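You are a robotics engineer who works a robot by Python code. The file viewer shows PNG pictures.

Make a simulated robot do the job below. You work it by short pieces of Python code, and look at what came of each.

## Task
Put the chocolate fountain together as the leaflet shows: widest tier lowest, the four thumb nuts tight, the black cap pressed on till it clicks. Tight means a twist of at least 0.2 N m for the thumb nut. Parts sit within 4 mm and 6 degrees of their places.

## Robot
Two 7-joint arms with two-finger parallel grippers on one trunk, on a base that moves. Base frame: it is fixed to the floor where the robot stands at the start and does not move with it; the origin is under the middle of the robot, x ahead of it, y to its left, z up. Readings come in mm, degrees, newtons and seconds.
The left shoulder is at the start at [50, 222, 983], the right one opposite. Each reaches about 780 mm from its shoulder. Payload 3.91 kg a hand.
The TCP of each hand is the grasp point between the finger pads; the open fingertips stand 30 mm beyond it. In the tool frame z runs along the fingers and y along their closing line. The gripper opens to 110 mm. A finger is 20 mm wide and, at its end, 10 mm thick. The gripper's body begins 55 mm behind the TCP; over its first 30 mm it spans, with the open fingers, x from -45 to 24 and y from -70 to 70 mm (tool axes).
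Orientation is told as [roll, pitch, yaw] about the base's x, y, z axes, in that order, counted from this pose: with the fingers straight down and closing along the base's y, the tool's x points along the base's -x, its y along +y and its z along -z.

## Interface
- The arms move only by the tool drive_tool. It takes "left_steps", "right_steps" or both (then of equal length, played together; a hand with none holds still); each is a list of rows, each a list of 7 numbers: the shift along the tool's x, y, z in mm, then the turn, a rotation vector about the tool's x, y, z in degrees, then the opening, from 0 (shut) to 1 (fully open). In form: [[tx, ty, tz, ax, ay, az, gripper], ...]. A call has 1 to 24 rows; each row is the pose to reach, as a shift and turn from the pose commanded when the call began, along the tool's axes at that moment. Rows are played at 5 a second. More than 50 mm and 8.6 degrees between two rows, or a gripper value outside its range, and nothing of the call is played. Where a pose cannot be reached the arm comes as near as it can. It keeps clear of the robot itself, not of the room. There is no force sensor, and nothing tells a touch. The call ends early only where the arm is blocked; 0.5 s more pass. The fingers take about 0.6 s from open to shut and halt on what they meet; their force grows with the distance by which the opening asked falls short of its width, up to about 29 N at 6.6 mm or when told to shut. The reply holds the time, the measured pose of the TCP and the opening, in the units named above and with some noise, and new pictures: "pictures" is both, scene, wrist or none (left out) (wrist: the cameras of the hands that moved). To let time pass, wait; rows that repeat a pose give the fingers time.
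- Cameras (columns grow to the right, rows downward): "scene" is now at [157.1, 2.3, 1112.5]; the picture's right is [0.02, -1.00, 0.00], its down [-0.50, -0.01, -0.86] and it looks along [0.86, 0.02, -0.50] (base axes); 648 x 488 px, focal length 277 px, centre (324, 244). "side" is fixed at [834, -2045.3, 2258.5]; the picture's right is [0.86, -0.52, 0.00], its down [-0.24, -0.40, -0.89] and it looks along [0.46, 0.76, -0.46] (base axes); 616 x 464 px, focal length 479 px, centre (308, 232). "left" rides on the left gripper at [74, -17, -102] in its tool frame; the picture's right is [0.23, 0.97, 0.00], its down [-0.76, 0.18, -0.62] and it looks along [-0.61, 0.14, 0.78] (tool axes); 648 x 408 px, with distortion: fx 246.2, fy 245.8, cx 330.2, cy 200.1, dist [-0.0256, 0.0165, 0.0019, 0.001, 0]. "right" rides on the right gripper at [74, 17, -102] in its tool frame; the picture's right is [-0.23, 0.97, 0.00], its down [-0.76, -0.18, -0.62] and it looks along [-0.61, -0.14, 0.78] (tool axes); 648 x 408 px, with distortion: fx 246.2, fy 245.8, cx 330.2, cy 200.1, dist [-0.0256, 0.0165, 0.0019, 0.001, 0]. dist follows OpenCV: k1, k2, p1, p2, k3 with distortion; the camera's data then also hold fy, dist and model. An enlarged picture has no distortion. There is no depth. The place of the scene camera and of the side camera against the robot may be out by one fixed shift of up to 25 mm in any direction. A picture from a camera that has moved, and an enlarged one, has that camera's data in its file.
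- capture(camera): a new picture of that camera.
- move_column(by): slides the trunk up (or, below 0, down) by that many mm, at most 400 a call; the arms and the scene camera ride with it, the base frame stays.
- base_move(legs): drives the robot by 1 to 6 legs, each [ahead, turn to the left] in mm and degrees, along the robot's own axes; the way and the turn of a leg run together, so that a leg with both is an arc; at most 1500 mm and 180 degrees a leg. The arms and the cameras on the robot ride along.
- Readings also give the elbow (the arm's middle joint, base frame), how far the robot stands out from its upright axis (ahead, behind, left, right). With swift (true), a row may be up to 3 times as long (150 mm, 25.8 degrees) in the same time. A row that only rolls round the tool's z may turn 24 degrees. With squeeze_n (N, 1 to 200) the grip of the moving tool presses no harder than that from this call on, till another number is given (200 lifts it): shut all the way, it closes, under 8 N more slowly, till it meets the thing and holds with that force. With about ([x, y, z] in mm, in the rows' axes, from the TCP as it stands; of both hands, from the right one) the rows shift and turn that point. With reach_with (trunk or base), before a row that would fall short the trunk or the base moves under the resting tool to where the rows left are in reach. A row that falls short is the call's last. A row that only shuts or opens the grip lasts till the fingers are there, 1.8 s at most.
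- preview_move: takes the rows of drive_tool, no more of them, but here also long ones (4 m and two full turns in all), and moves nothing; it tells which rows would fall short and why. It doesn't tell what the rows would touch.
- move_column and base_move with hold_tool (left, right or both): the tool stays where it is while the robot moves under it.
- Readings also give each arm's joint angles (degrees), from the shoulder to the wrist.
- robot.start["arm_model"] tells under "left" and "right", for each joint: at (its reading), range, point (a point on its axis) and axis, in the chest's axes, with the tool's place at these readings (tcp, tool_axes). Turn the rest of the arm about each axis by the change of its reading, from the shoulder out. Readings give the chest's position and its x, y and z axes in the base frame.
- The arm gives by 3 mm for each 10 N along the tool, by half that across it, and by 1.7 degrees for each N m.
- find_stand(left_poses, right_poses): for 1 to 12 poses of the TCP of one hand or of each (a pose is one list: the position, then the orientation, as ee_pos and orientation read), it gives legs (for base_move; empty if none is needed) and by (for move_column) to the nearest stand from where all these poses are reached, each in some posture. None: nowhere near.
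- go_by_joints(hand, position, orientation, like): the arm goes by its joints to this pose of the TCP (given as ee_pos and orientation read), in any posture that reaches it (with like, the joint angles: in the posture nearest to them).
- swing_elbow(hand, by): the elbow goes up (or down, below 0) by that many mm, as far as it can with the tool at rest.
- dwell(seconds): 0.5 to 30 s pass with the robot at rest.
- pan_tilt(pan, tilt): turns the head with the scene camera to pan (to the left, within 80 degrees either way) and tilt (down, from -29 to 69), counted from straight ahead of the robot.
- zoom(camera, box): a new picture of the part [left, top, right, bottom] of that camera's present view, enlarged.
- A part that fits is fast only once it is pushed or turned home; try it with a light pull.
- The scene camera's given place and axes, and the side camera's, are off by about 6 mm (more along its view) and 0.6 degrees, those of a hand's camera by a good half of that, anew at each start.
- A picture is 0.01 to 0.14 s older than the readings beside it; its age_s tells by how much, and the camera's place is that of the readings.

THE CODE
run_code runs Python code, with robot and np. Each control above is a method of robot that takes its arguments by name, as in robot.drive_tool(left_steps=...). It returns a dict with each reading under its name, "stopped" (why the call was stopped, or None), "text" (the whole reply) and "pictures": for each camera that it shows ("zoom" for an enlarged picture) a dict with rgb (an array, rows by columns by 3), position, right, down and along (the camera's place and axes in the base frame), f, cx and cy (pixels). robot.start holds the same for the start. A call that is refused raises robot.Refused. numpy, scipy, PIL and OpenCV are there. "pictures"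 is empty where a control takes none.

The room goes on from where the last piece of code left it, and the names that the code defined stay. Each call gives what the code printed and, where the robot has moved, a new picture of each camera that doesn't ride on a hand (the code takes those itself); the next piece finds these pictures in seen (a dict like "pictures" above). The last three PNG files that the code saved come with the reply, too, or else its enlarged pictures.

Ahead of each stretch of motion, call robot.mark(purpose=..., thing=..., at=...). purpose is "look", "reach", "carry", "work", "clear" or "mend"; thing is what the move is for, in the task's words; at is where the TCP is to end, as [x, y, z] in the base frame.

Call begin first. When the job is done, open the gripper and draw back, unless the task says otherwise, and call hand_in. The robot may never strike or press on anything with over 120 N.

Request:
begin()

```text
The code runs in /workdir/runs/start0.
time: 0.0
left_ee_pos: [305.5, 460.3, 954.5]
left_orientation: [0.0, 0.0, 0.0]
left_width: 109.9
left_joint angles: [98.9, -8.8, 66.7, 106.0, 73.8, 110.8, 78.0]
left_elbow: [343.4, 195.9, 1035.5]
right_ee_pos: [370.7, -156.6, 1000.5]
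right_orientation: [0.0, 0.0, 0.0]
right_width: 110.0
right_joint angles: [108.6, 39.9, -72.0, 105.0, -66.6, 114.1, -107.5]
right_elbow: [276.1, -398.5, 1062.9]
trunk travel left (down, up): [-225.0, 257.0]
robot x, y, heading: [3.5, -0.9, 0.0]
stands out: [417.0, 293.0, 530.0, 466.0]
chest position: [-0.9, 1.1, 983.3]
chest axes: [[1.0, 0.0, 0.0], [0.0, 1.0, 0.0], [0.0, 0.0, 1.0]]
head pan, tilt: [1.2, 30.1]
at 0 s; pictures: scene, side
```

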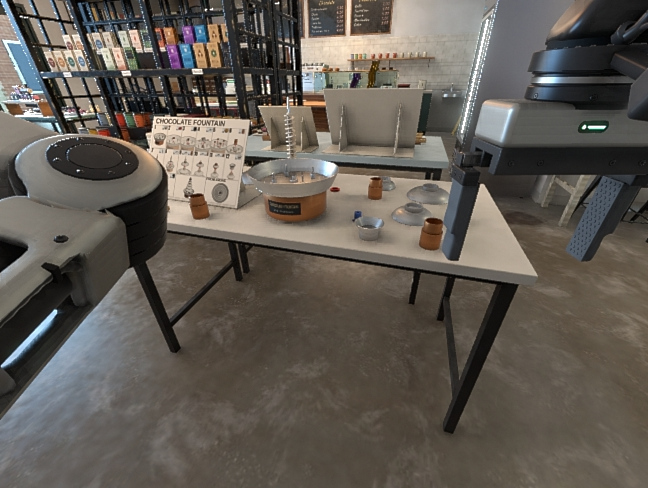

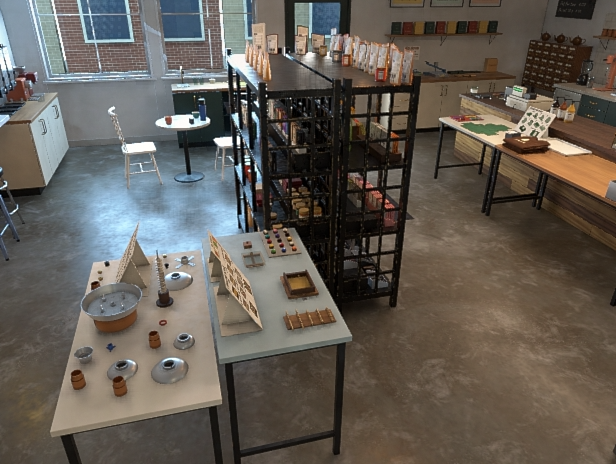

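```python
from PIL import Image
import numpy as np, json
def save(p,name):
    Image.fromarray(p['rgb']).save(name)
print({k:(v if k not in('pictures','text') else None) for k,v in robot.start.items()})
r=robot.zoom(camera='scene',box=[140,105,260,215]); save(r['pictures']['zoom'],'a.png')
r=robot.zoom(camera='scene',box=[230,90,460,260]); save(r['pictures']['zoom'],'b.png')
r=robot.zoom(camera='side',box=[50,220,250,420]); save(r['pictures']['zoom'],'c.png')
print({k:v for k,v in r['pictures']['zoom'].items() if k!='rgb'}, r['pictures']['zoom']['rgb'].shape)
```

```text
{'stopped': None, 'text': None, 'time': 0.0, 'left_ee_pos': [305.5, 460.3, 954.5], 'left_orientation': [0.0, 0.0, 0.0], 'left_width': 109.9, 'left_joint angles': [98.9, -8.8, 66.7, 106.0, 73.8, 110.8, 78.0], 'left_elbow': [343.4, 195.9, 1035.5], 'right_ee_pos': [370.7, -156.6, 1000.5], 'right_orientation': [0.0, 0.0, 0.0], 'right_width': 110.0, 'right_joint angles': [108.6, 39.9, -72.0, 105.0, -66.6, 114.1, -107.5], 'right_elbow': [276.1, -398.5, 1062.9], 'trunk travel left (down, up)': [-225.0, 257.0], 'robot x, y, heading': [3.5, -0.9, 0.0], 'stands out': [417.0, 293.0, 530.0, 466.0], 'chest position': [-0.9, 1.1, 983.3], 'chest axes': [[1.0, 0.0, 0.0], [0.0, 1.0, 0.0], [0.0, 0.0, 1.0]], 'head pan, tilt': [1.2, 30.1], 'pictures': None, 'arm_model': {'left': {'at': [98.87, -8.8, 66.69, 105.98, 73.84, 110.78, 78.04], 'range': [[-66.0, 170.0], [-23.0, 147.0], [-147.0, 147.0], [2.0, 144.0], [-164.0, 164.0], [-115.0, 115.0], [-172.0, 172.0]], 'point': [[50.0, 157.8, 0.0], [50.0, 222.2, 0.0], [137.2, 208.6, 13.6], [342.1, 194.8, 53.6], [343.5, 281.2, 91.5], [305.5, 460.3, 161.0], [305.5, 460.3, 106.0]], 'axis': [[0.0, -1.0, 0.0], [-0.1542, 0.0, 0.988], [-0.9764, 0.153, -0.1524], [-0.2015, -0.3911, 0.898], [0.194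, -0.9146, -0.3547], [-0.9782, -0.2075, 0.0001], [0.0001, 0.0001, 1.0]], 'slides': [False, False, False, False, False, False, False], 'tcp': [305.5, 460.3, -29.0], 'tool_axes': [[-1.0, -0.0003, 0.0001], [-0.0003, 1.0, -0.0001], [-0.0001, -0.0001, -1.0]]}, 'right': {'at': [108.61, 39.95, -71.96, 105.0, -66.59, 114.08, -107.55], 'range': [[-66.0, 170.0], [-23.0, 147.0], [-147.0, 147.0], [2.0, 144.0], [-164.0, 164.0], [-115.0, 115.0], [-172.0, 172.0]], 'point': [[50.0, -157.8, 0.0], [50.0, -222.2, 0.0], [114.9, -279.6, 21.8], [275.8, -398.7, 82.6], [317.7, -327.2, 127.5], [371.7, -156.7, 207.4], [371.7, -156.7, 152.4]], 'axis': [[0.0, -1.0, 0.0], [0.3191, 0.0, -0.9477], [0.7265, -0.6421, 0.2446], [-0.4919, -0.2374, 0.8377], [0.2755, 0.8703, 0.4083], [-0.9534, 0.3017, 0.0], [0.0001, 0.0004, -1.0]], 'slides': [False, False, False, False, False, False, False], 'tcp': [371.7, -156.7, 17.4], 'tool_axes': [[-1.0, 0.0002, -0.0001], [0.0002, 1.0, 0.0004], [0.0001, 0.0004, -1.0]]}}}
{'position': array([  834. , -2045.3,  2258.5]), 'right': array([ 0.8571, -0.5152,  0.    ]), 'down': array([-0.2376, -0.3953, -0.8873]), 'along': array([ 0.4571,  0.7605, -0.4612]), 'f': 1111.2, 'cx': 674.6, 'cy': 27.8, 'age_s': 0.076} (464, 616, 3)
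at 0 s; pictures: a.png, b.png, c.png
```

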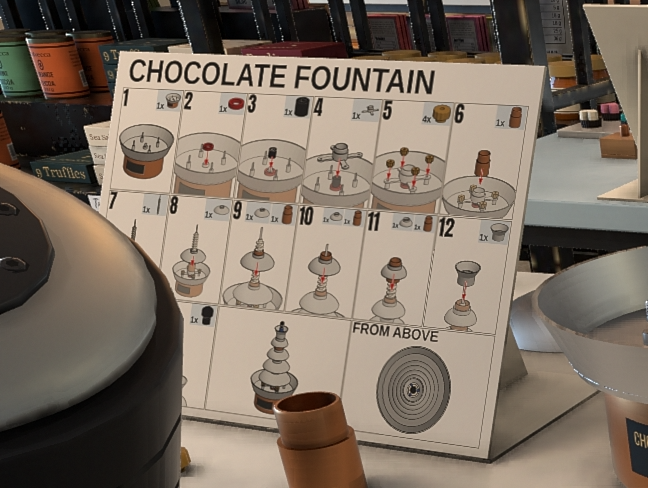

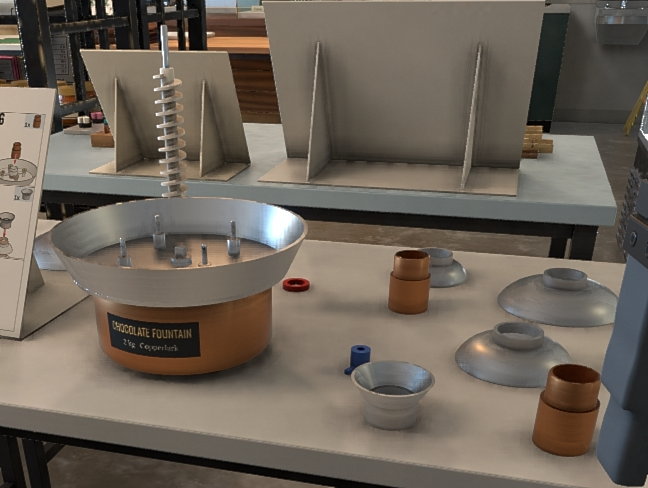

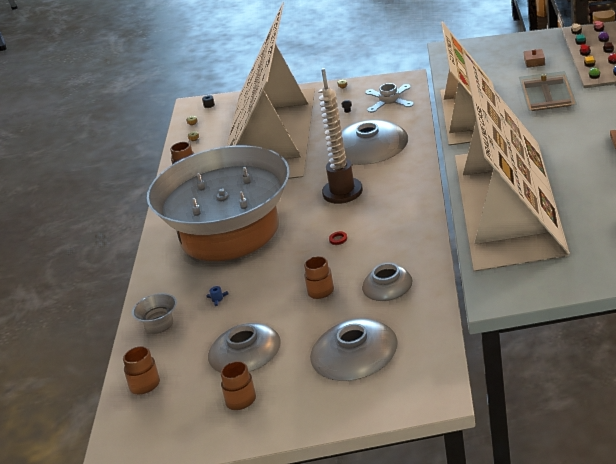

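```python
r=robot.zoom(camera='scene',box=[150,115,210,160]); save(r['pictures']['zoom'],'a.png')
r=robot.zoom(camera='scene',box=[195,115,255,160]); save(r['pictures']['zoom'],'b.png')
r=robot.zoom(camera='scene',box=[160,148,250,210]); save(r['pictures']['zoom'],'c.png')
```

```text
at 0 s; pictures: a.png, b.png, c.png
```

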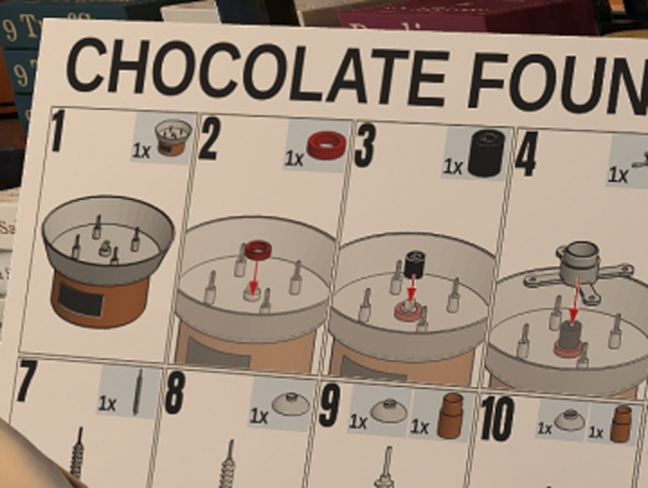

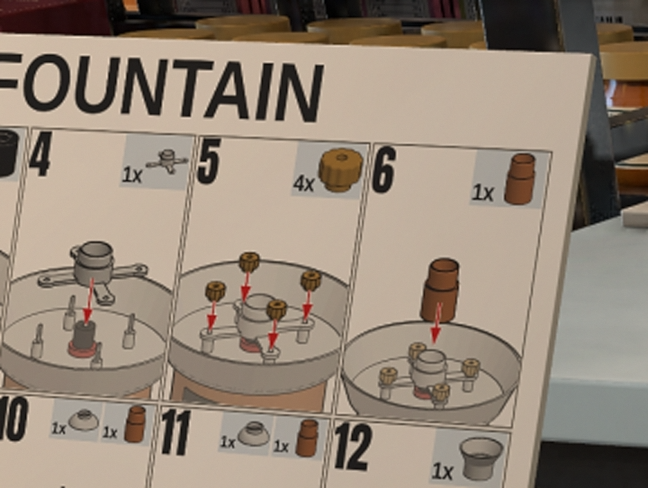

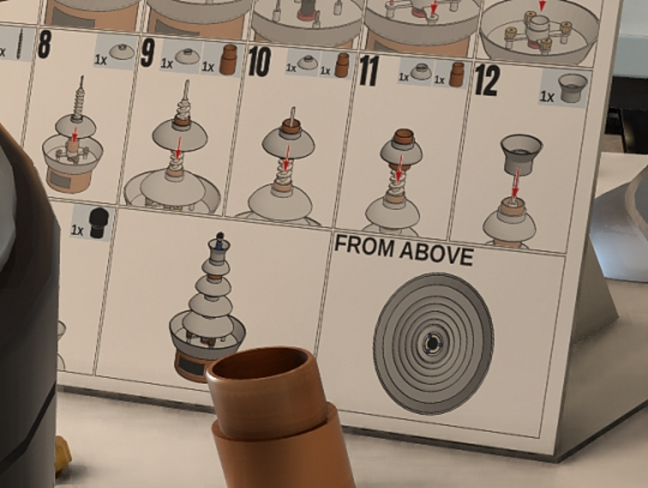

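```python
r=robot.zoom(camera='side',box=[80,240,160,300]); save(r['pictures']['zoom'],'a.png')
r=robot.zoom(camera='side',box=[135,240,215,315]); save(r['pictures']['zoom'],'b.png')
r=robot.zoom(camera='side',box=[60,300,200,405]); save(r['pictures']['zoom'],'c.png')
```

```text
at 0 s; pictures: a.png, b.png, c.png
```

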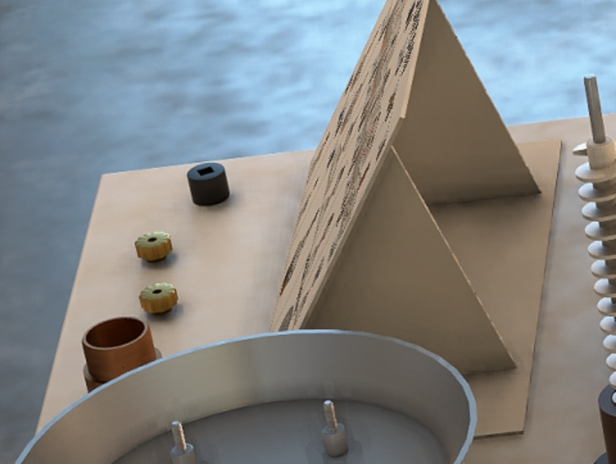

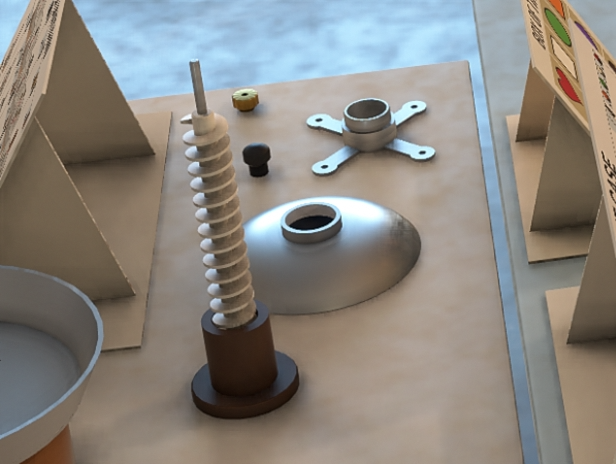

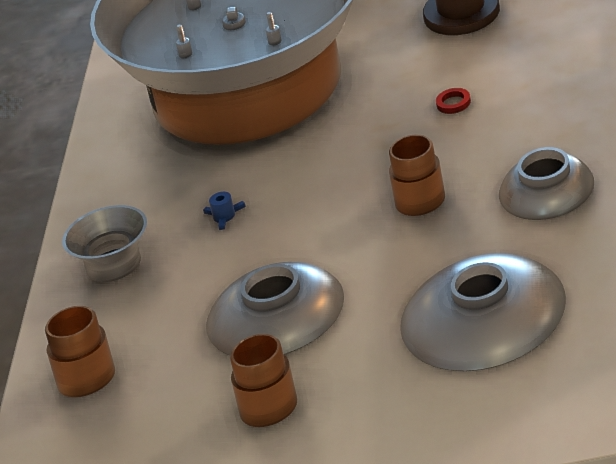

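```python
import cv2
from scipy.spatial.transform import Rotation as Rot
def ray(p,u,v):
    if 'dist' in p and p.get('dist') is not None:
        K=np.array([[p['f'],0,p['cx']],[0,p.get('fy',p['f']),p['cy']],[0,0,1.]])
        xy=cv2.undistortPoints(np.array([[[u,v]]],float),K,np.array(p['dist'],float))[0,0]
    else:
        xy=((u-p['cx'])/p['f'],(v-p['cy'])/p['f'])
    d=np.array(p['along'])+xy[0]*np.array(p['right'])+xy[1]*np.array(p['down'])
    return np.array(p['position'],float),d/np.linalg.norm(d)
def onz(p,u,v,z):
    o,d=ray(p,u,v); return o+d*(z-o[2])/d[2]
def tri(*obs):
    A=np.zeros((3,3));b=np.zeros(3);R=[]
    for p,u,v in obs:
        o,d=ray(p,u,v);M=np.eye(3)-np.outer(d,d);A+=M;b+=M@o;R.append((o,M))
    x=np.linalg.solve(A,b)
    return x.round(1),[round(float(np.linalg.norm(M@(x-o))),1) for o,M in R]
def proj(p,X):
    X=np.atleast_2d(np.array(X,float))-np.array(p['position'])
    c=np.stack([X@np.array(p['right']),X@np.array(p['down']),X@np.array(p['along'])],1)
    x=c[:,0]/c[:,2];y=c[:,1]/c[:,2]
    if p.get('dist') is not None:
        k1,k2,p1,p2,k3=p['dist'];r2=x*x+y*y;g=1+k1*r2+k2*r2*r2+k3*r2**3
        x,y=x*g+2*p1*x*y+p2*(r2+2*x*x),y*g+p1*(r2+2*y*y)+2*p2*x*y
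    return np.stack([p['cx']+p['f']*x,p['cy']+p.get('fy',p['f'])*y],1)
def Z(cam,box,name=None):
    p=robot.zoom(camera=cam,box=[float(b) for b in box])['pictures']['zoom']
    if name: save(p,name)
    return p
S0=robot.start['pictures']['scene'];D0=robot.start['pictures']['side']
print({k:v for k,v in S0.items() if k!='rgb'})
sb=Z('scene',[230,90,460,260]); dc=Z('side',[50,220,250,420])
print('ring',tri((sb,296,285),(dc,338,238)))
print('augertop',tri((sb,163,26),(dc,324,69)))
print('blue',tri((sb,360,349),(dc,216,290)))
print('tubeA',tri((sb,412,255),(dc,316,263)))
print('tubeB',tri((sb,574,373),(dc,137,356)))
print('tier2',tri((sb,565,273),(dc,352,329)))
print('tier3',tri((sb,518,328),(dc,241,334)))
print('crown',tri((sb,393,374),(dc,154,305)))
print('hub',tri((sb,180,246),(dc,222,189)))
print('corner',tri((S0,537,276),(D0,50,432)))
print('corner',tri((S0,484,184),(D0,222,400)))
```

```text
{'position': array([ 157.1,    2.3, 1112.5]), 'right': array([ 0.0202, -0.9998,  0.    ]), 'down': array([-0.502 , -0.0101, -0.8648]), 'along': array([ 0.8646,  0.0175, -0.5021]), 'f': 277.2, 'cx': 324.0, 'cy': 244.0, 'age_s': 0.039}
ring (array([1201.3,  -21.5,  749.9]), [3.1, 3.1])
augertop (array([1263.9,  151.7, 1065.9]), [2.1, 2.1])
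blue (array([940.2, -86.6, 768.7]), [2.6, 2.6])
tubeA (array([1125.2, -165.4,  815.7]), [3.7, 3.7])
tubeB (array([ 780.8, -258.3,  815.7]), [4.2, 4.2])
tier2 (array([1136. , -363.9,  791.6]), [2.1, 2.1])
tier3 (array([ 955.8, -259.8,  786.2]), [4.8, 4.8])
crown (array([ 826.5, -105.7,  794.2]), [1.2, 1.2])
hub (array([1007.8,  113.3,  863.4]), [0.3, 0.3])
corner (array([ 649.2, -454. ,  747.1]), [5.3, 5.3])
corner (array([1271.1, -636.7,  748. ]), [10.1, 10.1])
at 0 s; pictures: 011_zoom.png, 012_zoom.png
```

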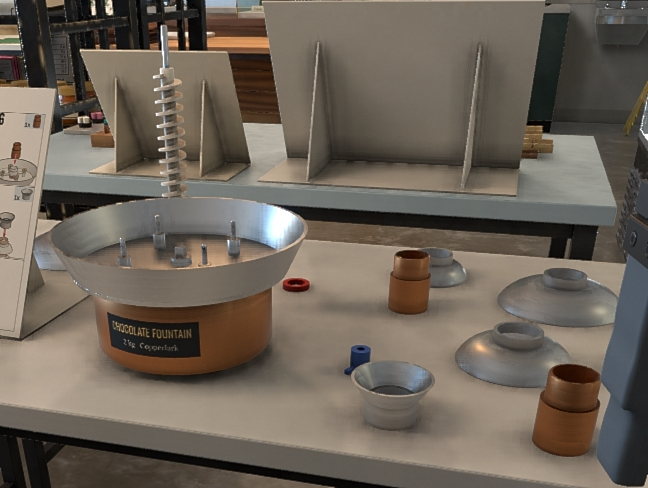

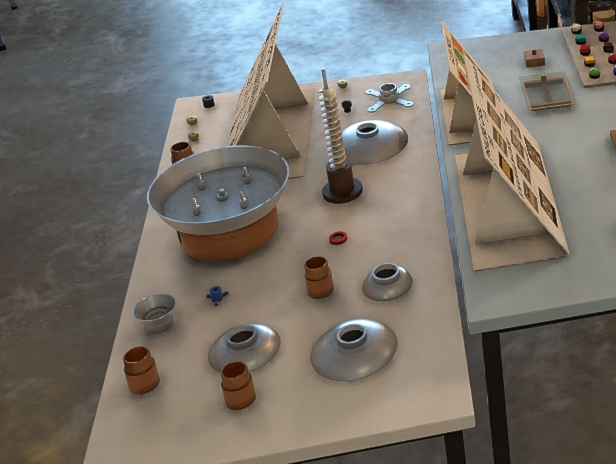

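```python
zt=745
for n,(u,v,h) in dict(cFL=(176,98,0),cBL=(425,70,0),cBR=(474,427,0),coupling=(208,98,25),nut1=(192,119,15),nut2=(193,135,15),nut3=(342,82,15),cap=(347,103,25),spider=(388,88,35),tier1=(367,127,45),tubeL=(181,146,70),stand=(341,190,5),tier4=(386,270,40),tubeD=(235,371,70),leafFR=(230,145,0),leafBR=(303,175,0),leafBL=(310,86,0)).items():
    print(n,onz(dc,u,v,zt+h).round())
for n,(u,v,h) in dict(FR=(537,276,0),F1=(170,224,0),leafR=(237,209,0),tubeL=(196,196,70)).items():
    print(n,onz(S0,u,v,zt+h).round())
print(onz(D0,50,432,zt))
print(robot.start['text'])
```

```text
cFL [1002.  783.  745.]
cBL [1616.  588.  745.]
cBR [1255. -665.  745.]
coupling [1071.  694.  770.]
nut1 [1017.  626.  760.]
nut2 [1006.  546.  760.]
nut3 [1395.  614.  760.]
cap [1372.  484.  770.]
spider [1482.  486.  780.]
tier1 [1374.  313.  790.]
tubeL [967. 416. 815.]
stand [1256.  144.  750.]
tier4 [1245. -226.  785.]
tubeD [ 922. -392.  815.]
leafFR [1077.  478.  745.]
leafBR [1198.  257.  745.]
leafBL [1321.  664.  745.]
FR [ 659. -457.  745.]
F1 [901. 482. 745.]
leafR [1019.  313.  745.]
tubeL [953. 408. 815.]
[ 645.17703191 -456.70414793  745.        ]
time: 0.0
left_ee_pos: [305.5, 460.3, 954.5]
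left_orientation: [0.0, 0.0, 0.0]
left_width: 109.9
left_joint angles: [98.9, -8.8, 66.7, 106.0, 73.8, 110.8, 78.0]
left_elbow: [343.4, 195.9, 1035.5]
right_ee_pos: [370.7, -156.6, 1000.5]
right_orientation: [0.0, 0.0, 0.0]
right_width: 110.0
right_joint angles: [108.6, 39.9, -72.0, 105.0, -66.6, 114.1, -107.5]
right_elbow: [276.1, -398.5, 1062.9]
trunk travel left (down, up): [-225.0, 257.0]
robot x, y, heading: [3.5, -0.9, 0.0]
stands out: [417.0, 293.0, 530.0, 466.0]
chest position: [-0.9, 1.1, 983.3]
chest axes: [[1.0, 0.0, 0.0], [0.0, 1.0, 0.0], [0.0, 0.0, 1.0]]
head pan, tilt: [1.2, 30.1]
at 0 s; pictures: none, as the robot has not moved
```

```python
L0=robot.capture(camera='left')['pictures']['left'];R0=robot.capture(camera='right')['pictures']['right']
save(L0,'a.png');save(R0,'b.png')
print({k:v for k,v in L0.items() if k!='rgb'})
print({k:v for k,v in R0.items() if k!='rgb'})
print([m for m in dir(robot) if not m.startswith('_')])
```

```text
{'position': array([ 232.9,  443.8, 1056.9]), 'right': array([-2.276e-01,  9.738e-01, -2.000e-04]), 'down': array([0.7618, 0.1781, 0.6228]), 'along': array([ 0.6066,  0.1416, -0.7823]), 'f': 246.2, 'cx': 330.2, 'cy': 200.1, 'fy': 245.8, 'dist': array([-0.0256,  0.0165,  0.0019,  0.001 ,  0.    ]), 'model': 'radial', 'age_s': 0.032}
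{'position': array([ 298.5, -139.9, 1102.7]), 'right': array([0.2261, 0.9741, 0.0021]), 'down': array([ 0.7623, -0.1782,  0.6222]), 'along': array([ 0.6066, -0.1391, -0.7829]), 'f': 246.2, 'cx': 330.2, 'cy': 200.1, 'fy': 245.8, 'dist': array([-0.0256,  0.0165,  0.0019,  0.001 ,  0.    ]), 'model': 'radial', 'age_s': 0.044}
['Refused', 'start']
at 0 s; pictures: a.png, b.png
```

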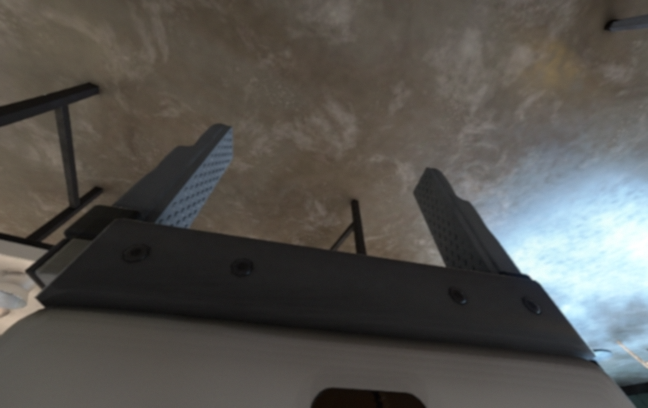

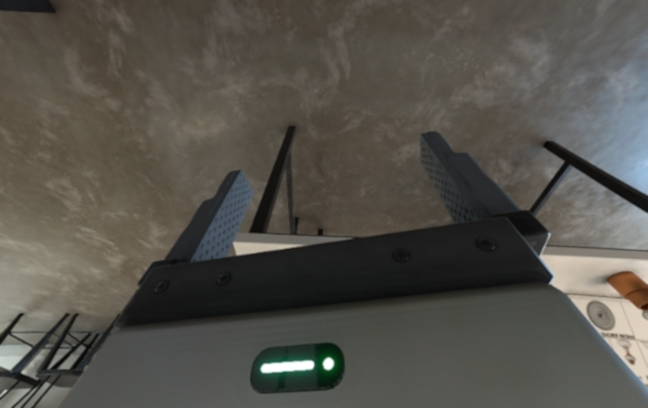

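```python
for z in (0,100,200,300,400): print(z,onz(R0,55,12,z).round(),onz(R0,0,11,z).round(),onz(R0,48,0,z).round())
for n,(u,v) in dict(a=(293,126),b=(546,144)).items(): print(n,onz(R0,u,v,0).round())
for n,(u,v) in dict(a=(97,88),b=(99,188),c=(355,200),d=(608,27)).items(): print(n,onz(L0,u,v,0).round())
for n,(u,v) in dict(a=(448,432),b=(176,352)).items(): print(n,onz(S0,u,v,0).round())
Z('right',[0,0,100,63],'a.png')
Z('side',[0,130,330,378],'b.png')
Z('scene',[155,185,225,237],'c.png')
```

```text
0 [   98. -1092.     0.] [   64. -1267.     0.] [   68. -1084.     0.]
100 [  116. -1006.   100.] [   85. -1165.   100.] [  89. -998.  100.]
200 [ 134. -919.  200.] [  107. -1062.   200.] [ 110. -913.  200.]
300 [ 152. -833.  300.] [ 128. -960.  300.] [ 131. -827.  300.]
400 [ 171. -747.  400.] [ 149. -858.  400.] [ 152. -741.  400.]
a [ 686. -404.    0.]
b [1049.  769.    0.]
a [ 699. -420.    0.]
b [1250. -587.    0.]
c [1021.  767.    0.]
d [  73. 1403.    0.]
a [ 702. -444.    0.]
b [1030.  728.    0.]
at 0 s; pictures: a.png, b.png, c.png
```

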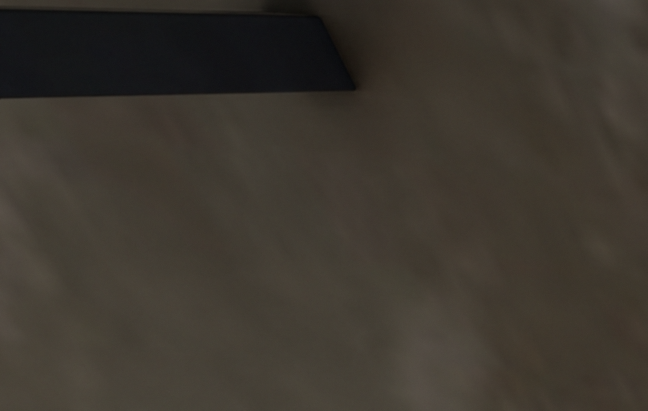

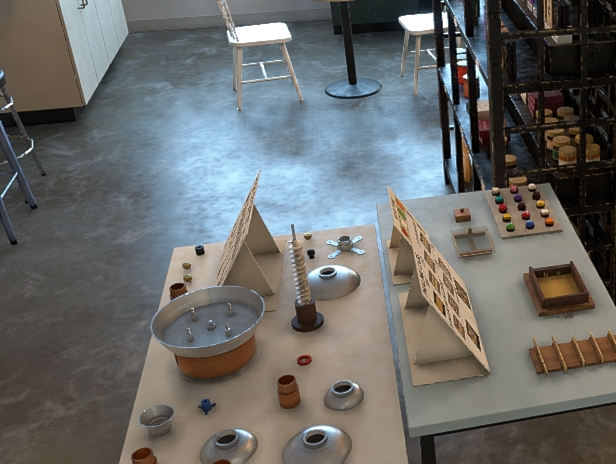

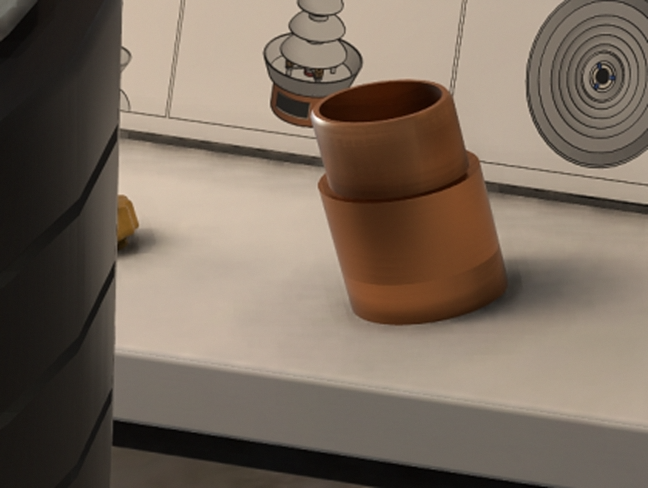

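```python
from scipy.optimize import least_squares
AM=robot.start['arm_model']
RD=np.diag([-1.,1,-1])
def o2R(o): return Rot.from_euler('xyz',o,degrees=True).as_matrix()@RD
def R2o(R): return Rot.from_matrix(R@RD).as_euler('xyz',degrees=True)
def Rz(a): return Rot.from_euler('z',a,degrees=True).as_matrix()
def Ry(a): return Rot.from_euler('y',a,degrees=True).as_matrix()
def Rx(a): return Rot.from_euler('x',a,degrees=True).as_matrix()
def ori(az,tilt,roll=0):
    # fingers point to azimuth az, tilted 'tilt' from straight down; roll 0: camera under/behind, 180: camera on top
    return Rz(az)@Ry(-tilt)@RD@Rz(roll)
def fk(h,q):
    m=AM[h];R=np.eye(3);t=np.zeros(3);P=[]
    for i in range(7):
        a=np.array(m['axis'][i]);a=a/np.linalg.norm(a);p=np.array(m['point'][i])
        P.append(R@p+t)
        Ri=Rot.from_rotvec(a*np.radians(q[i]-m['at'][i])).as_matrix()
        t=t+R@(p-Ri@p);R=R@Ri
    return R@np.array(m['tcp'])+t,R@np.array(m['tool_axes']).T,np.array(P)
def ik(h,p,R,stand,q0=None,w=0.02):
    # stand: x,y,heading,chest z
    Rb=Rz(stand[2]);pc=Rb.T@(np.array(p,float)-np.array([stand[0],stand[1],stand[3]]));Rc=Rb.T@R
    rg=np.array(AM[h]['range']);q0=np.array(AM[h]['at'] if q0 is None else q0,float);q0=np.clip(q0,rg[:,0]+1.1,rg[:,1]-1.1)
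    def f(q):
        a,B,_=fk(h,q);return np.r_[a-pc,Rot.from_matrix(B@Rc.T).as_rotvec()*200,w*(q-q0)]
    s=least_squares(f,q0,bounds=(rg[:,0]+1,rg[:,1]-1))
    P=fk(h,s.x)[2]@Rb.T+np.array([stand[0],stand[1],stand[3]])
    return s.x.round(0),round(float(np.linalg.norm(s.fun[:6])),1),P[3].round(),P[5].round()
TH=-15.9;TO=np.array([650.,-455,0])
def T(u,v,z=0): return TO+Rz(TH)@np.array([u,v,z],float)
def UV(p): return (Rz(TH).T@(np.array(p,float)-TO)).round(1)
def standT(u,v,a,z): p=T(u,v);return [p[0],p[1],TH+a,z]
for su in (-200,-280):
  st=standT(su,640,0,1080);print('stand',np.round(st))
  for n,h,p,R in [('ring','right',T(411,568,772),ori(TH+10,0)),('ring20','right',T(411,568,772),ori(TH+10,20)),('ring30','right',T(411,568,772),ori(TH+10,30)),('hub','right',T(189,644,885),ori(TH,0)),('hub','left',T(189,644,885),ori(TH,0)),('coupl','left',T(90,1220,772),ori(TH,0)),
    ('tier4','right',T(510,383,785),ori(TH,60)),('tier2','right',T(443,221,790),ori(TH-15,60)),('auger','left',T(422,747,1000),ori(TH-15,80))]:
    print(n,h,ik(h,p,R,st))
```

```text
stand [ 633.  215.  -16. 1080.]
ring right (array([  78.,  -11.,  -94.,    8.,  -90.,   78., -171.]), 4.2, array([ 912.,  -18., 1020.]), array([1195.,  -21.,  963.]))
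ring20 right (array([  79.,   13.,  -97.,   58., -107.,   60., -139.]), 0.0, array([ 885., -137., 1021.]), array([1136.,  -15.,  951.]))
ring30 right (array([  78.,   18.,  -98.,   68., -121.,   54., -127.]), 0.0, array([ 872., -159., 1016.]), array([1106.,  -11.,  937.]))
hub right (array([ 88.,  15., -89., 100., -92.,  91., -95.]), 0.0, array([ 885., -148., 1070.]), array([1008.,  113., 1075.]))
hub left (array([ 97., -22., 146.,  28.,  52., 103., 171.]), 180.7, array([ 984.,  241., 1096.]), array([1241.,  127., 1032.]))
coupl left (array([ 74.,  10.,  99.,  89., 106.,  84.,  79.]), 0.0, array([1028.,  410.,  997.]), array([1071.,  694.,  962.]))
tier4 right (array([  65.,   31.,  -84.,   56., -161.,   27., -112.]), 0.0, array([ 815., -210.,  971.]), array([1087., -181.,  880.]))
tier2 right (array([  47.,   49.,  -57.,   71., -163.,   35., -120.]), 4.3, array([ 715., -263.,  948.]), array([ 996., -283.,  889.]))
auger left (array([118., -22., 146.,  88., 148.,  70.,  55.]), 84.7, array([ 960.,  248., 1196.]), array([1180.,  328., 1027.]))
stand [ 556.  237.  -16. 1080.]
ring right (array([  79.,   -8.,  -94.,    9.,  -90.,   67., -171.]), 60.7, array([ 835.,   -7., 1023.]), array([1119.,  -16.,  967.]))
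ring20 right (array([  77.,   -9.,  -95.,    8.,  -93.,   55., -171.]), 16.1, array([ 834.,   -2., 1014.]), array([1115.,  -14.,  950.]))
ring30 right (array([  77.,   -2.,  -98.,   24., -100.,   47., -158.]), 0.1, array([ 829.,  -41., 1010.]), array([1106.,  -11.,  937.]))
hub right (array([  89.,   11.,  -90.,   79.,  -91.,   90., -111.]), 0.0, array([ 819., -105., 1075.]), array([1008.,  113., 1075.]))
hub left (array([ 99., -22., 146.,  27.,  51.,  95., 171.]), 127.5, array([ 906.,  263., 1105.]), array([1165.,  147., 1054.]))
coupl left (array([ 75.,  11.,  96.,  73., 103.,  82.,  94.]), 0.0, array([ 953.,  433., 1004.]), array([1071.,  694.,  962.]))
tier4 right (array([  71.,    7.,  -96.,    8.,  -93.,    9., -171.]), 22.9, array([809., -84., 981.]), array([1066., -172.,  885.]))
tier2 right (array([  69.,   33.,  -89.,   35., -146.,   18., -117.]), 0.0, array([ 739., -195.,  987.]), array([ 995., -279.,  885.]))
auger left (array([111., -22., 146.,  67., 153.,  48.,  59.]), 46.6, array([ 894.,  267., 1166.]), array([1149.,  282., 1031.]))
at 0 s; pictures: none, as the robot has not moved
```

```python
robot.mark(purpose='look',thing='table edge and own base',at=[370.7,-156.6,1000.5])
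r=robot.pan_tilt(pan=0,tilt=58)
S=r['pictures']['scene'];print(r['text']);print({k:v for k,v in S.items() if k!='rgb'})
```

```text
time: 1.3
left_ee_pos: [305.4, 460.3, 954.5]
left_orientation: [0.0, 0.0, 0.0]
left_width: 109.9
left_joint angles: [98.9, -8.8, 66.7, 106.0, 73.8, 110.8, 78.0]
left_elbow: [343.4, 195.9, 1035.5]
right_ee_pos: [370.7, -156.6, 1000.5]
right_orientation: [0.0, 0.0, 0.0]
right_width: 110.0
right_joint angles: [108.6, 39.9, -72.0, 105.0, -66.6, 114.1, -107.5]
right_elbow: [276.1, -398.5, 1062.9]
trunk travel left (down, up): [-225.0, 257.0]
robot x, y, heading: [3.5, -0.9, 0.0]
stands out: [417.0, 293.0, 530.0, 466.0]
chest position: [-0.9, 1.1, 983.3]
chest axes: [[1.0, 0.0, 0.0], [0.0, 1.0, 0.0], [0.0, 0.0, 1.0]]
head pan, tilt: [0.0, 57.9]
{'position': array([ 125.5,    0. , 1062.5]), 'right': array([ 3.e-04, -1.e+00,  0.e+00]), 'down': array([-8.470e-01, -3.000e-04, -5.315e-01]), 'along': array([ 5.315e-01,  2.000e-04, -8.470e-01]), 'f': 277.2, 'cx': 324.0, 'cy': 244.0, 'age_s': 0.031}
at 1 s; pictures: scene, side
```

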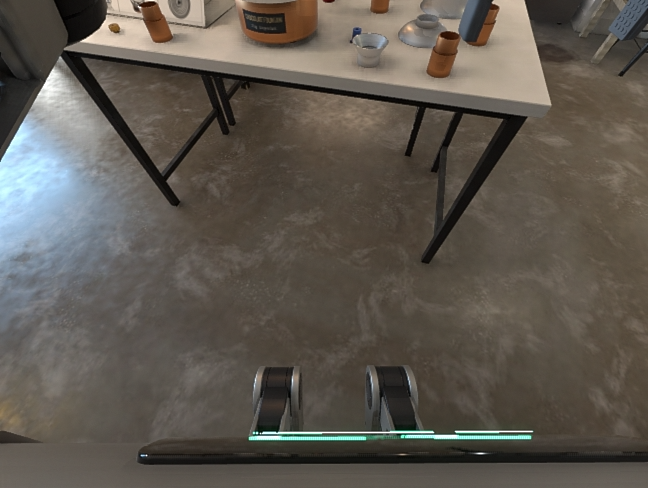

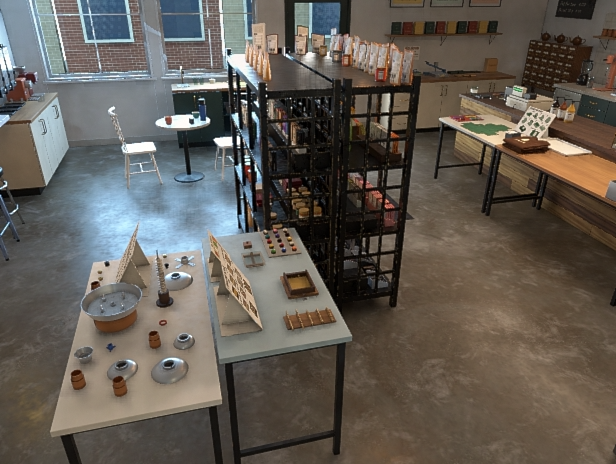

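```python
for n,o in dict(topR=((S0,250.3,119.4),(D0,132.6,255.3)),topL=((S0,153.8,116.5),(dc,282,3))).items():
    x,e=tri(*o);print(n,x,UV(x),e)
print('botR',UV(onz(S0,237.2,208.7,745)))
def fitcircle(views,c0,r0,fixz=None):
    # views: list of (pic,[(u,v),...]); horizontal circle
    def f(x):
        out=[]
        for p,pts in views:
            for u,v in pts:
                X=onz(p,u,v,x[2] if fixz is None else fixz);out.append(np.hypot(X[0]-x[0],X[1]-x[1])-x[3])
        return out+[1e-4*(x[2]-c0[2])]
    s=least_squares(f,[*c0,r0]);return s.x.round(1),round(float(np.sqrt(np.mean(s.fun**2))),2)
print(fitcircle([(sb,[(50,238),(308,228),(180,198),(180,268),(100,207),(260,204)]),(dc,[(147,197),(289,170),(230,146),(205,226),(180,156),(260,211)])],(1008,113,900),150))
rng=np.random.default_rng(0)
def ikm(h,p,R,st,n=10):
    rg=np.array(AM[h]['range']);out=[]
    for i in range(n):
        q0=rg.mean(1)+(rng.random(7)-.5)*(rg[:,1]-rg[:,0])*0.7
        s=ik(h,p,R,st,q0,w=0.002)
        if s[1]<1: 
            m=np.min(np.minimum(s[0]-rg[:,0],rg[:,1]-s[0]));out.append((m,s))
    out.sort(key=lambda a:-a[0]);return out
st=standT(-200,640,0,1080)
for n,h,p,R in [('ring20','right',T(411,568,772),ori(TH+15,20,180)),('hub','right',T(189,644,885),ori(TH+45,20,180)),('hub','left',T(189,644,885),ori(TH-45,0,180)),('coupl','left',T(90,1220,772),ori(TH+45,0,180)),('auger','left',T(422,747,1000),ori(TH-15,80,180))]:
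    o=ikm(h,p,R,st);print(n,h,len(o))
    for m,s in o[:3]: print('   ',m,s[0],UV(s[2]),UV(s[3]))
```

```text
topR [1161.4  267.9 1006. ] [ 293.8  835.3 1006. ] [1.8, 1.8]
topL [1288.4  665.8 1002.2] [ 306.9 1252.8 1002.2] [1.5, 1.5]
botR [147.  840.9 745. ]
(array([1005.2,  110.5,  882.8,  144. ]), 6.23)
ring20 right 8
    33.0 [  63.   11.  -64.   58. -131.   73.   26.] [117.1 377.5 954. ] [348.2 551.5 951. ]
    32.0 [  63.   11.  -63.   58. -132.   74.   26.] [116.5 379.4 952. ] [348.2 551.5 951. ]
    22.0 [  58.    8.  -51.   58. -142.   78.   21.] [107.3 393.5 931. ] [348.2 551.5 951. ]
hub right 5
    28.0 [  94.   25.  -98.  116. -104.   70.   50.] [ 128.4  312.1 1098. ] [ 142.6  598.  1064. ]
    28.0 [ 106.   22. -110.  116.  -99.   58.   52.] [ 124.2  323.4 1151. ] [ 142.6  598.  1064. ]
    26.0 [  72.   23.  -75.  116. -115.   89.   43.] [118.5 317.6 999. ] [ 142.6  598.  1064. ]
hub left 2
    1.0 [  65.   11.  -63.  101. -112.  114.   34.] [122.6 902.1 965. ] [ 188.7  644.3 1075. ]
    1.0 [  65.   11.  -63.  101. -112.  114.   34.] [122.6 902.1 965. ] [ 188.7  644.3 1075. ]
coupl left 7
    50.0 [ 50.  97. -78.  89. -84.  62.  36.] [-159.8 1159.6 1094. ] [  90.1 1220.4  962. ]
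    49.0 [ 23.  98. -55.  89. -80.  58.  35.] [-150.3 1159.2 1110. ] [  90.1 1220.4  962. ]
    46.0 [  5. 101. -42.  89. -75.  54.  34.] [-139.3 1157.1 1126. ] [  90.1 1220.4  962. ]
auger left 4
    42.0 [  72.   39.  -76.  102.    6.  -48. -107.] [  82.5 1035.2 1010. ] [ 241.3  795.5 1033. ]
    8.0 [ 119.   26. -139.  102.   -2.  -46.  -47.] [  96.   980.8 1200. ] [ 241.3  795.5 1033. ]
    1.0 [ 33. -22.   6. 102.   4. -57. 155.] [ 15.3 753.  858. ] [ 241.3  795.5 1033. ]
at 1 s; pictures: none, as the robot has not moved
```

```python
from scipy.spatial.transform import Slerp
LAST={};CMD={}
def upd(r):
    LAST.update({k:v for k,v in r.items() if k not in('pictures',)})
    if r.get('stopped'): print('STOPPED',r['stopped'])
    return r
def meas(h): return np.array(LAST[h+'_ee_pos'],float),o2R(LAST[h+'_orientation'])
def sync(h,g=None):
    p,R=meas(h);CMD[h]=[p,R,CMD[h][2] if g is None else g]
def stand():
    x,y,a=LAST['robot x, y, heading'];c=LAST['chest position'];return [c[0],c[1],a,c[2]]
def st():
    for h in('left','right'):
        print(h,LAST[h+'_ee_pos'],'uv',UV(LAST[h+'_ee_pos'])[:2],LAST[h+'_orientation'],'w',LAST[h+'_width'],'q',LAST[h+'_joint angles'],'elb',UV(LAST[h+'_elbow']).round(),'dev',(meas(h)[0]-CMD[h][0]).round(1),np.degrees(Rot.from_matrix(meas(h)[1]@CMD[h][1].T).as_rotvec()).round(1))
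    print('t',LAST['time'],'base',LAST['robot x, y, heading'],'chest',LAST['chest position'],'head',LAST['head pan, tilt'])
upd(r);sync('left',1.);sync('right',1.)
def ang(A,B): return np.degrees(Rot.from_matrix(B@A.T).magnitude())
def W(p=None,R=None,g=None,v=45,w=8,b=0,n=0): return dict(p=p,R=R,g=g,v=v,w=w,b=b,n=n)
def path(h,wps,start=None):
    # returns list of (p,R,g); corners with b>0 are rounded over that share of a row count
    p,R,g=start or CMD[h];knots=[(0.,np.array(p,float),R,g)];t=0.
    for w in wps:
        p2=p if w['p'] is None else np.array(w['p'],float);R2=R if w['R'] is None else w['R'];g2=g if w['g'] is None else w['g']
        d=max(np.linalg.norm(p2-p)/w['v'],ang(R,R2)/w['w'],w['n'],1e-3)
        t+=d
        if w['b']==0: t=np.ceil(t-1e-6)
        knots.append((t,p2,R2,g2));p,R,g=p2,R2,g2
    N=int(np.ceil(t-1e-6));ts=np.array([k[0] for k in knots]);ts[-1]=N
    P=np.array([k[1] for k in knots]);sl=Slerp(ts,Rot.from_matrix([k[2] for k in knots]));G=[k[3] for k in knots]
    def pos(x): return np.array([np.interp(x,ts,P[:,j]) for j in range(3)])
    out=[]
    for i in range(1,N+1):
        q=pos(i)
        for k,w in enumerate(wps[:-1]):
            b=min(w['b'],(ts[k+1]-ts[k])/2,(ts[k+2]-ts[k+1])/2);tk=ts[k+1]
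            if b>0 and abs(i-tk)<b:
                s=(i-tk+b)/(2*b);q=(1-s)**2*pos(tk-b)+2*s*(1-s)*P[k+1]+s*s*pos(tk+b)
        out.append((q,sl(i).as_matrix(),float(np.interp(i,ts,G))))
    return out
def rows(h,poses,base=None):
    p0,R0,_=base or CMD[h]
    return [[*map(float,R0.T@(p-p0)),*map(float,np.degrees(Rot.from_matrix(R0.T@R).as_rotvec())),float(np.clip(g,0,1))] for p,R,g in poses]
def play(left=None,right=None,**kw):
    P={h:x for h,x in(('left',left),('right',right)) if x}
    N=max(len(x) for x in P.values())
    for h in P: P[h]=P[h]+[P[h][-1]]*(N-len(P[h]))
    nc=int(np.ceil(N/24));cuts=[min(N,24*i) for i in range(nc+1)]
    for a,b in zip(cuts,cuts[1:]):
        r=upd(robot.drive_tool(**{h+'_steps':rows(h,P[h][a:b]) for h in P},**kw))
        for h in P: CMD[h]=list(P[h][b-1])
        extra=[l for l in r['text'].split('\n') if l.split(':')[0] not in r and l.strip()]
        if extra: print('NOTE',extra)
        if r.get('stopped'):
            for h in P: sync(h)
            break
    return r
def go(h,wps,**kw): return play(**{h:path(h,wps)},**kw)
def prev(h,poses):
    k=max(1,int(np.ceil(len(poses)/24)));ps=poses[::-1][::k][::-1]
    print(robot.preview_move(**{h+'_steps':rows(h,ps)})['text'])
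def sim(h,poses,stn=None,q=None,every=3):
    stn=stn or stand();q=LAST[h+'_joint angles'] if q is None else q
    for i,(p,R,g) in enumerate(poses):
        q,e,el,wr=ik(h,p,R,stn,q,w=0.01)
        if i%every==0 or i==len(poses)-1 or e>1: print(i,q,e,'el',UV(el).round(),'wr',UV(wr).round())
    return q
s0=stand()
pl=np.array([300,420,960.]);Rl=ori(0,15,180)
pr=np.array([400,-170,1000.]);Rr=ori(20,20,180)
print(ik('left',pl,Rl,s0,[60,70,-75,110,-85,80,0]))
print(ik('right',pr,Rr,s0,[90,40,-75,105,-85,80,20]))
```

```text
(array([ 82.,  99., -48., 121., -77., 105.,  25.]), 0.0, array([  20.,  520., 1001.]), array([ 251.,  420., 1144.]))
(array([108.,  50., -71., 114., -80., 101.,  48.]), 0.0, array([ 244., -435., 1055.]), array([ 339., -192., 1179.]))
at 1 s; pictures: none, as the robot has not moved
```

```python
robot.mark(purpose='reach',thing='coupling',at=[280,480,980])
upd(robot.move_column(by=150));sync('left');sync('right')
s0=stand();pl=np.array([280,480,980.]);Rl=ori(45,10,180)
q=ik('left',pl,Rl,s0,[50,90,-70,105,-85,70,30]);print(q)
r=upd(robot.go_by_joints(hand='left',position=pl.tolist(),orientation=R2o(Rl).tolist(),like=q[0].tolist()))
sync('left');sync('right');st();print(LAST['stands out'])
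```

```text
(array([ 57., 112., -59., 123., -89.,  79.,  60.]), 0.0, array([ -27.,  503., 1195.]), array([ 257.,  457., 1167.]))
left [280.2, 480.9, 980.2] uv [-612.1  798.8] [0.0, 9.8, -135.1] w 109.9 q [55.2, 112.9, -58.0, 123.0, -88.1, 77.4, 59.4] elb [-912.  737. 1202.] dev [0. 0. 0.] [0. 0. 0.]
right [371.7, -156.2, 1148.6] uv [-349.5  211.1] [0.0, 0.0, 0.0] w 110.0 q [107.9, 39.9, -71.4, 105.3, -66.9, 114.3, -107.3] elb [-374.  -48. 1216.] dev [0. 0. 0.] [0. 0. 0.]
t 9.7 base [3.5, -0.9, 0.0] chest [-0.6, -0.2, 1135.0] head [0.0, 57.9]
[417.0, 293.0, 563.0, 466.0]
at 10 s; pictures: scene, side
```

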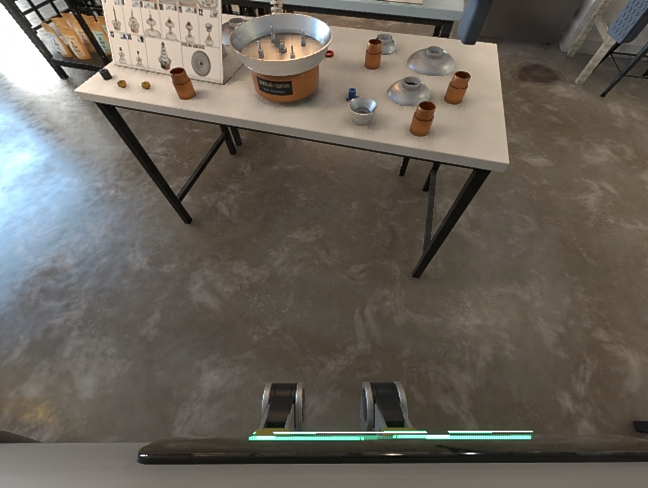

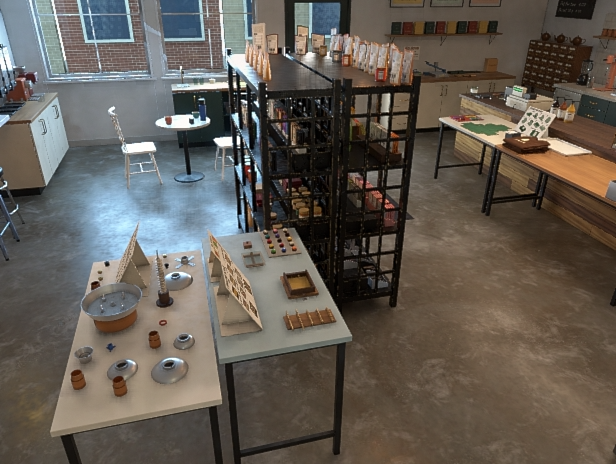

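```python
Z('scene',[100,10,230,90],'a.png')
def simlegs(s,legs,n=1):
    x,y,a=s;out=[]
    for d,t in legs:
        for i in range(n):
            dd,tt=d/n,np.radians(t)/n;h=np.radians(a)
            if abs(tt)<1e-9: x+=dd*np.cos(h);y+=dd*np.sin(h)
            else: x+=dd/tt*(np.sin(h+tt)-np.sin(h));y-=dd/tt*(np.cos(h+tt)-np.cos(h))
            a+=t/n;out.append((x,y,a))
    return np.array(out)
SA=standT(-205,610,0,1135)
s=LAST['robot x, y, heading']
def f(x): return simlegs(s,[[x[0],x[1]],[x[2],SA[2]-s[2]-x[1]],[40,0]])[-1][:2]-SA[:2]
sol=least_squares(lambda x:np.r_[f(x),0.01*(x[0]-0.8*x[2])],[250,40,350]).x
legs=[[sol[0],sol[1]],[sol[2],SA[2]-s[2]-sol[1]],[40,0]];print(legs)
for x,y,a in simlegs(s,legs,4):
    print(UV([x,y,0])[:2],round(a-TH),'Lhand',UV(np.array([x,y,0])+Rz(a)@[340,540,0])[:2],'Rhand',UV(np.array([x,y,0])+Rz(a)@[417,-156,0])[:2])
```

```text
[[np.float64(283.67850671275255), np.float64(46.86404204825149)], [np.float64(354.59813339094063), np.float64(-62.76404204825149)], [40, 0]]
[-680.4  285.9] 28 Lhand [-629.5  921.9] Rhand [-238.6  340.9]
[-621.4  324.9] 39 Lhand [-700.6  958.1] Rhand [-199.9  468.5]
[-571.5  375.1] 51 Lhand [-777.7  979. ] Rhand [-188.   601.3]
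[-532.8  434.4] 63 Lhand [-857.3  983.9] Rhand [-203.3  733.8]
[-482.   506.8] 47 Lhand [-645.9 1123.5] Rhand [-83.8 705.9]
[-413.6  562.6] 31 Lhand [-404.5 1200.7] Rhand [ 23.7 646.6]
[-332.5  597.9] 16 Lhand [-151.3 1209.8] Rhand [111.1 560.5]
[-245.  610.] 0 Lhand [  95. 1150.] Rhand [172. 454.]
[-235.  610.] 0 Lhand [ 105. 1150.] Rhand [182. 454.]
[-225.  610.] 0 Lhand [ 115. 1150.] Rhand [192. 454.]
[-215.  610.] 0 Lhand [ 125. 1150.] Rhand [202. 454.]
[-205.  610.] 0 Lhand [ 135. 1150.] Rhand [212. 454.]
at 10 s; pictures: a.png
```

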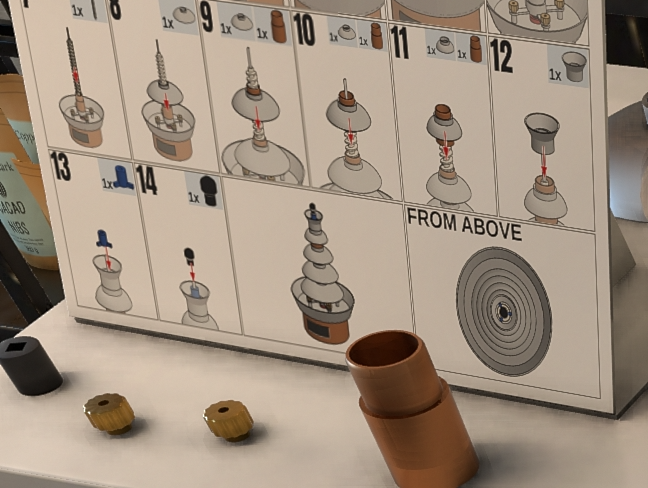

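```python
robot.mark(purpose='reach',thing='red seal ring',at=T(165,454,1149).round().tolist())
r=upd(robot.base_move(legs=[[float(a),float(b)] for a,b in legs]));sync('left');sync('right');st();print(r['text'][-300:]);print(UV(LAST['chest position']))
S=r['pictures']['scene']
```

```text
left [1008.6, 557.2, 980.3] uv [  67.6 1071.7] [0.0, 9.8, -152.0] w 109.9 q [55.1, 113.0, -57.8, 123.1, -88.0, 77.3, 59.5] elb [-241. 1099. 1200.] dev [0. 0. 0.] [0. 0. 0.]
right [911.8, -77.8, 1150.5] uv [148.4 434.5] [0.0, 0.0, -16.8] w 110.0 q [107.9, 39.8, -71.3, 105.2, -67.0, 114.3, -107.3] elb [  49.  194. 1215.] dev [0. 0. 0.] [0. 0. 0.]
t 15.8 base [602.2, 182.7, -16.3] chest [601.9, 178.7, 1134.3] head [0.0, 57.9]
-281.9, 1215.0]
trunk travel left (down, up): [-377.0, 106.0]
robot x, y, heading: [602.2, 182.7, -16.3]
stands out: [417.0, 293.0, 563.0, 466.0]
chest position: [601.9, 178.7, 1134.3]
chest axes: [[0.9571, -0.2898, -0.0004], [0.2898, 0.9571, 0.0], [0.0004, -0.0001, 1.0]]
head pan, tilt: [0.0, 57.9]
[-219.9  596.3 1134.3]
at 16 s; pictures: scene, side
```

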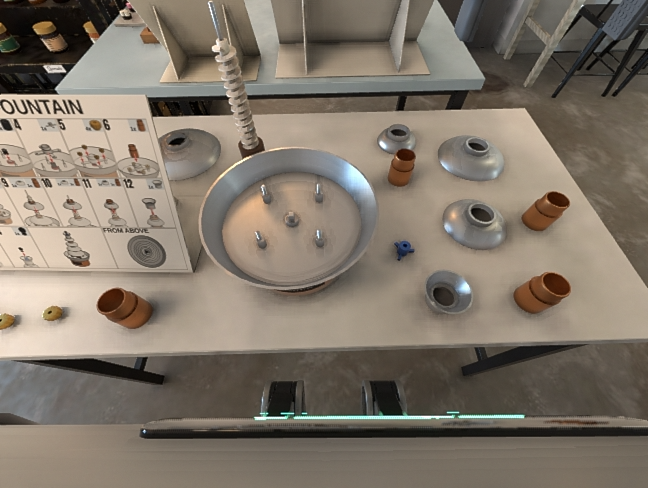

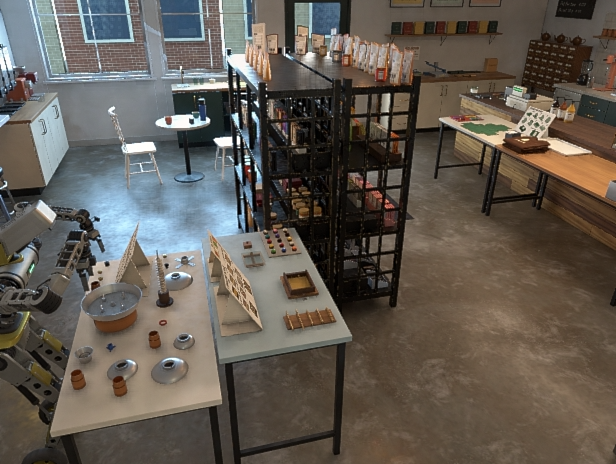

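```python
Z('side',[0,180,200,464],'a.png')
zb=Z('scene',[237,174,345,255],'b.png')
L=robot.capture(camera='left')['pictures']['left'];save(L,'c.png')
print({k:v for k,v in zb.items() if k!='rgb'})
```

```text
{'position': array([ 722. ,  142.2, 1214.1]), 'right': array([-0.2895, -0.9572,  0.    ]), 'down': array([-0.811 ,  0.2453, -0.5311]), 'along': array([ 0.5083, -0.1537, -0.8473]), 'f': 1663.4, 'cx': 522.0, 'cy': 421.0, 'age_s': 0.047}
at 16 s; pictures: a.png, b.png, c.png
```

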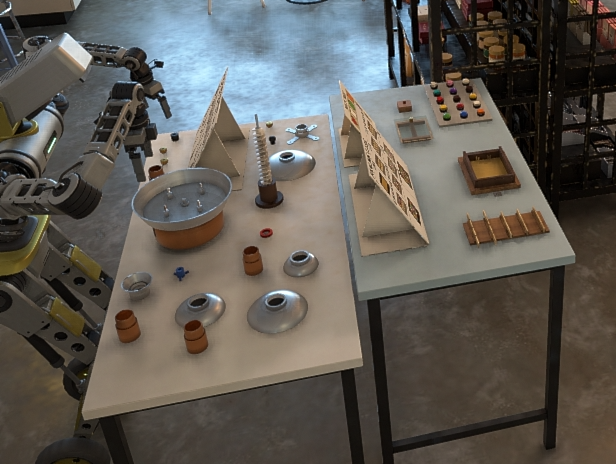

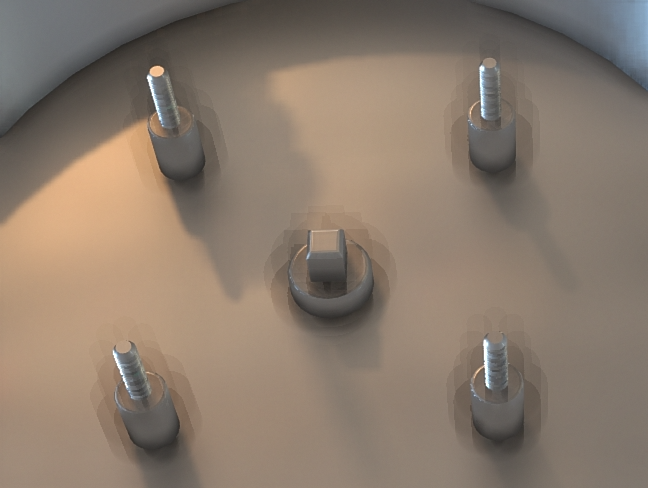

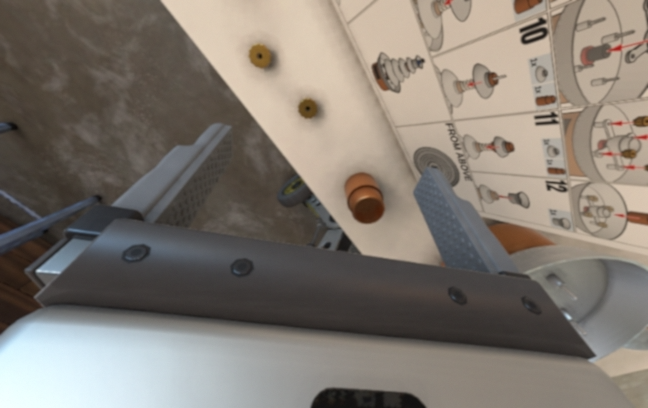

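```python
zs=Z('side',[85,280,145,325],'a.png')
zl=Z('left',[230,30,360,130],'b.png')
zc=Z('scene',[0,275,170,345],'c.png')
print({k:v for k,v in zl.items() if k!='rgb'})
```

```text
{'position': array([1050.4,  598.3, 1092.6]), 'right': array([ 0.6539, -0.7555,  0.0405]), 'down': array([-0.6745, -0.5579,  0.4835]), 'along': array([-0.3427, -0.3435, -0.8744]), 'f': 986.6, 'cx': 467.5, 'cy': 693.1, 'age_s': 0.039}
at 16 s; pictures: a.png, b.png, c.png
```

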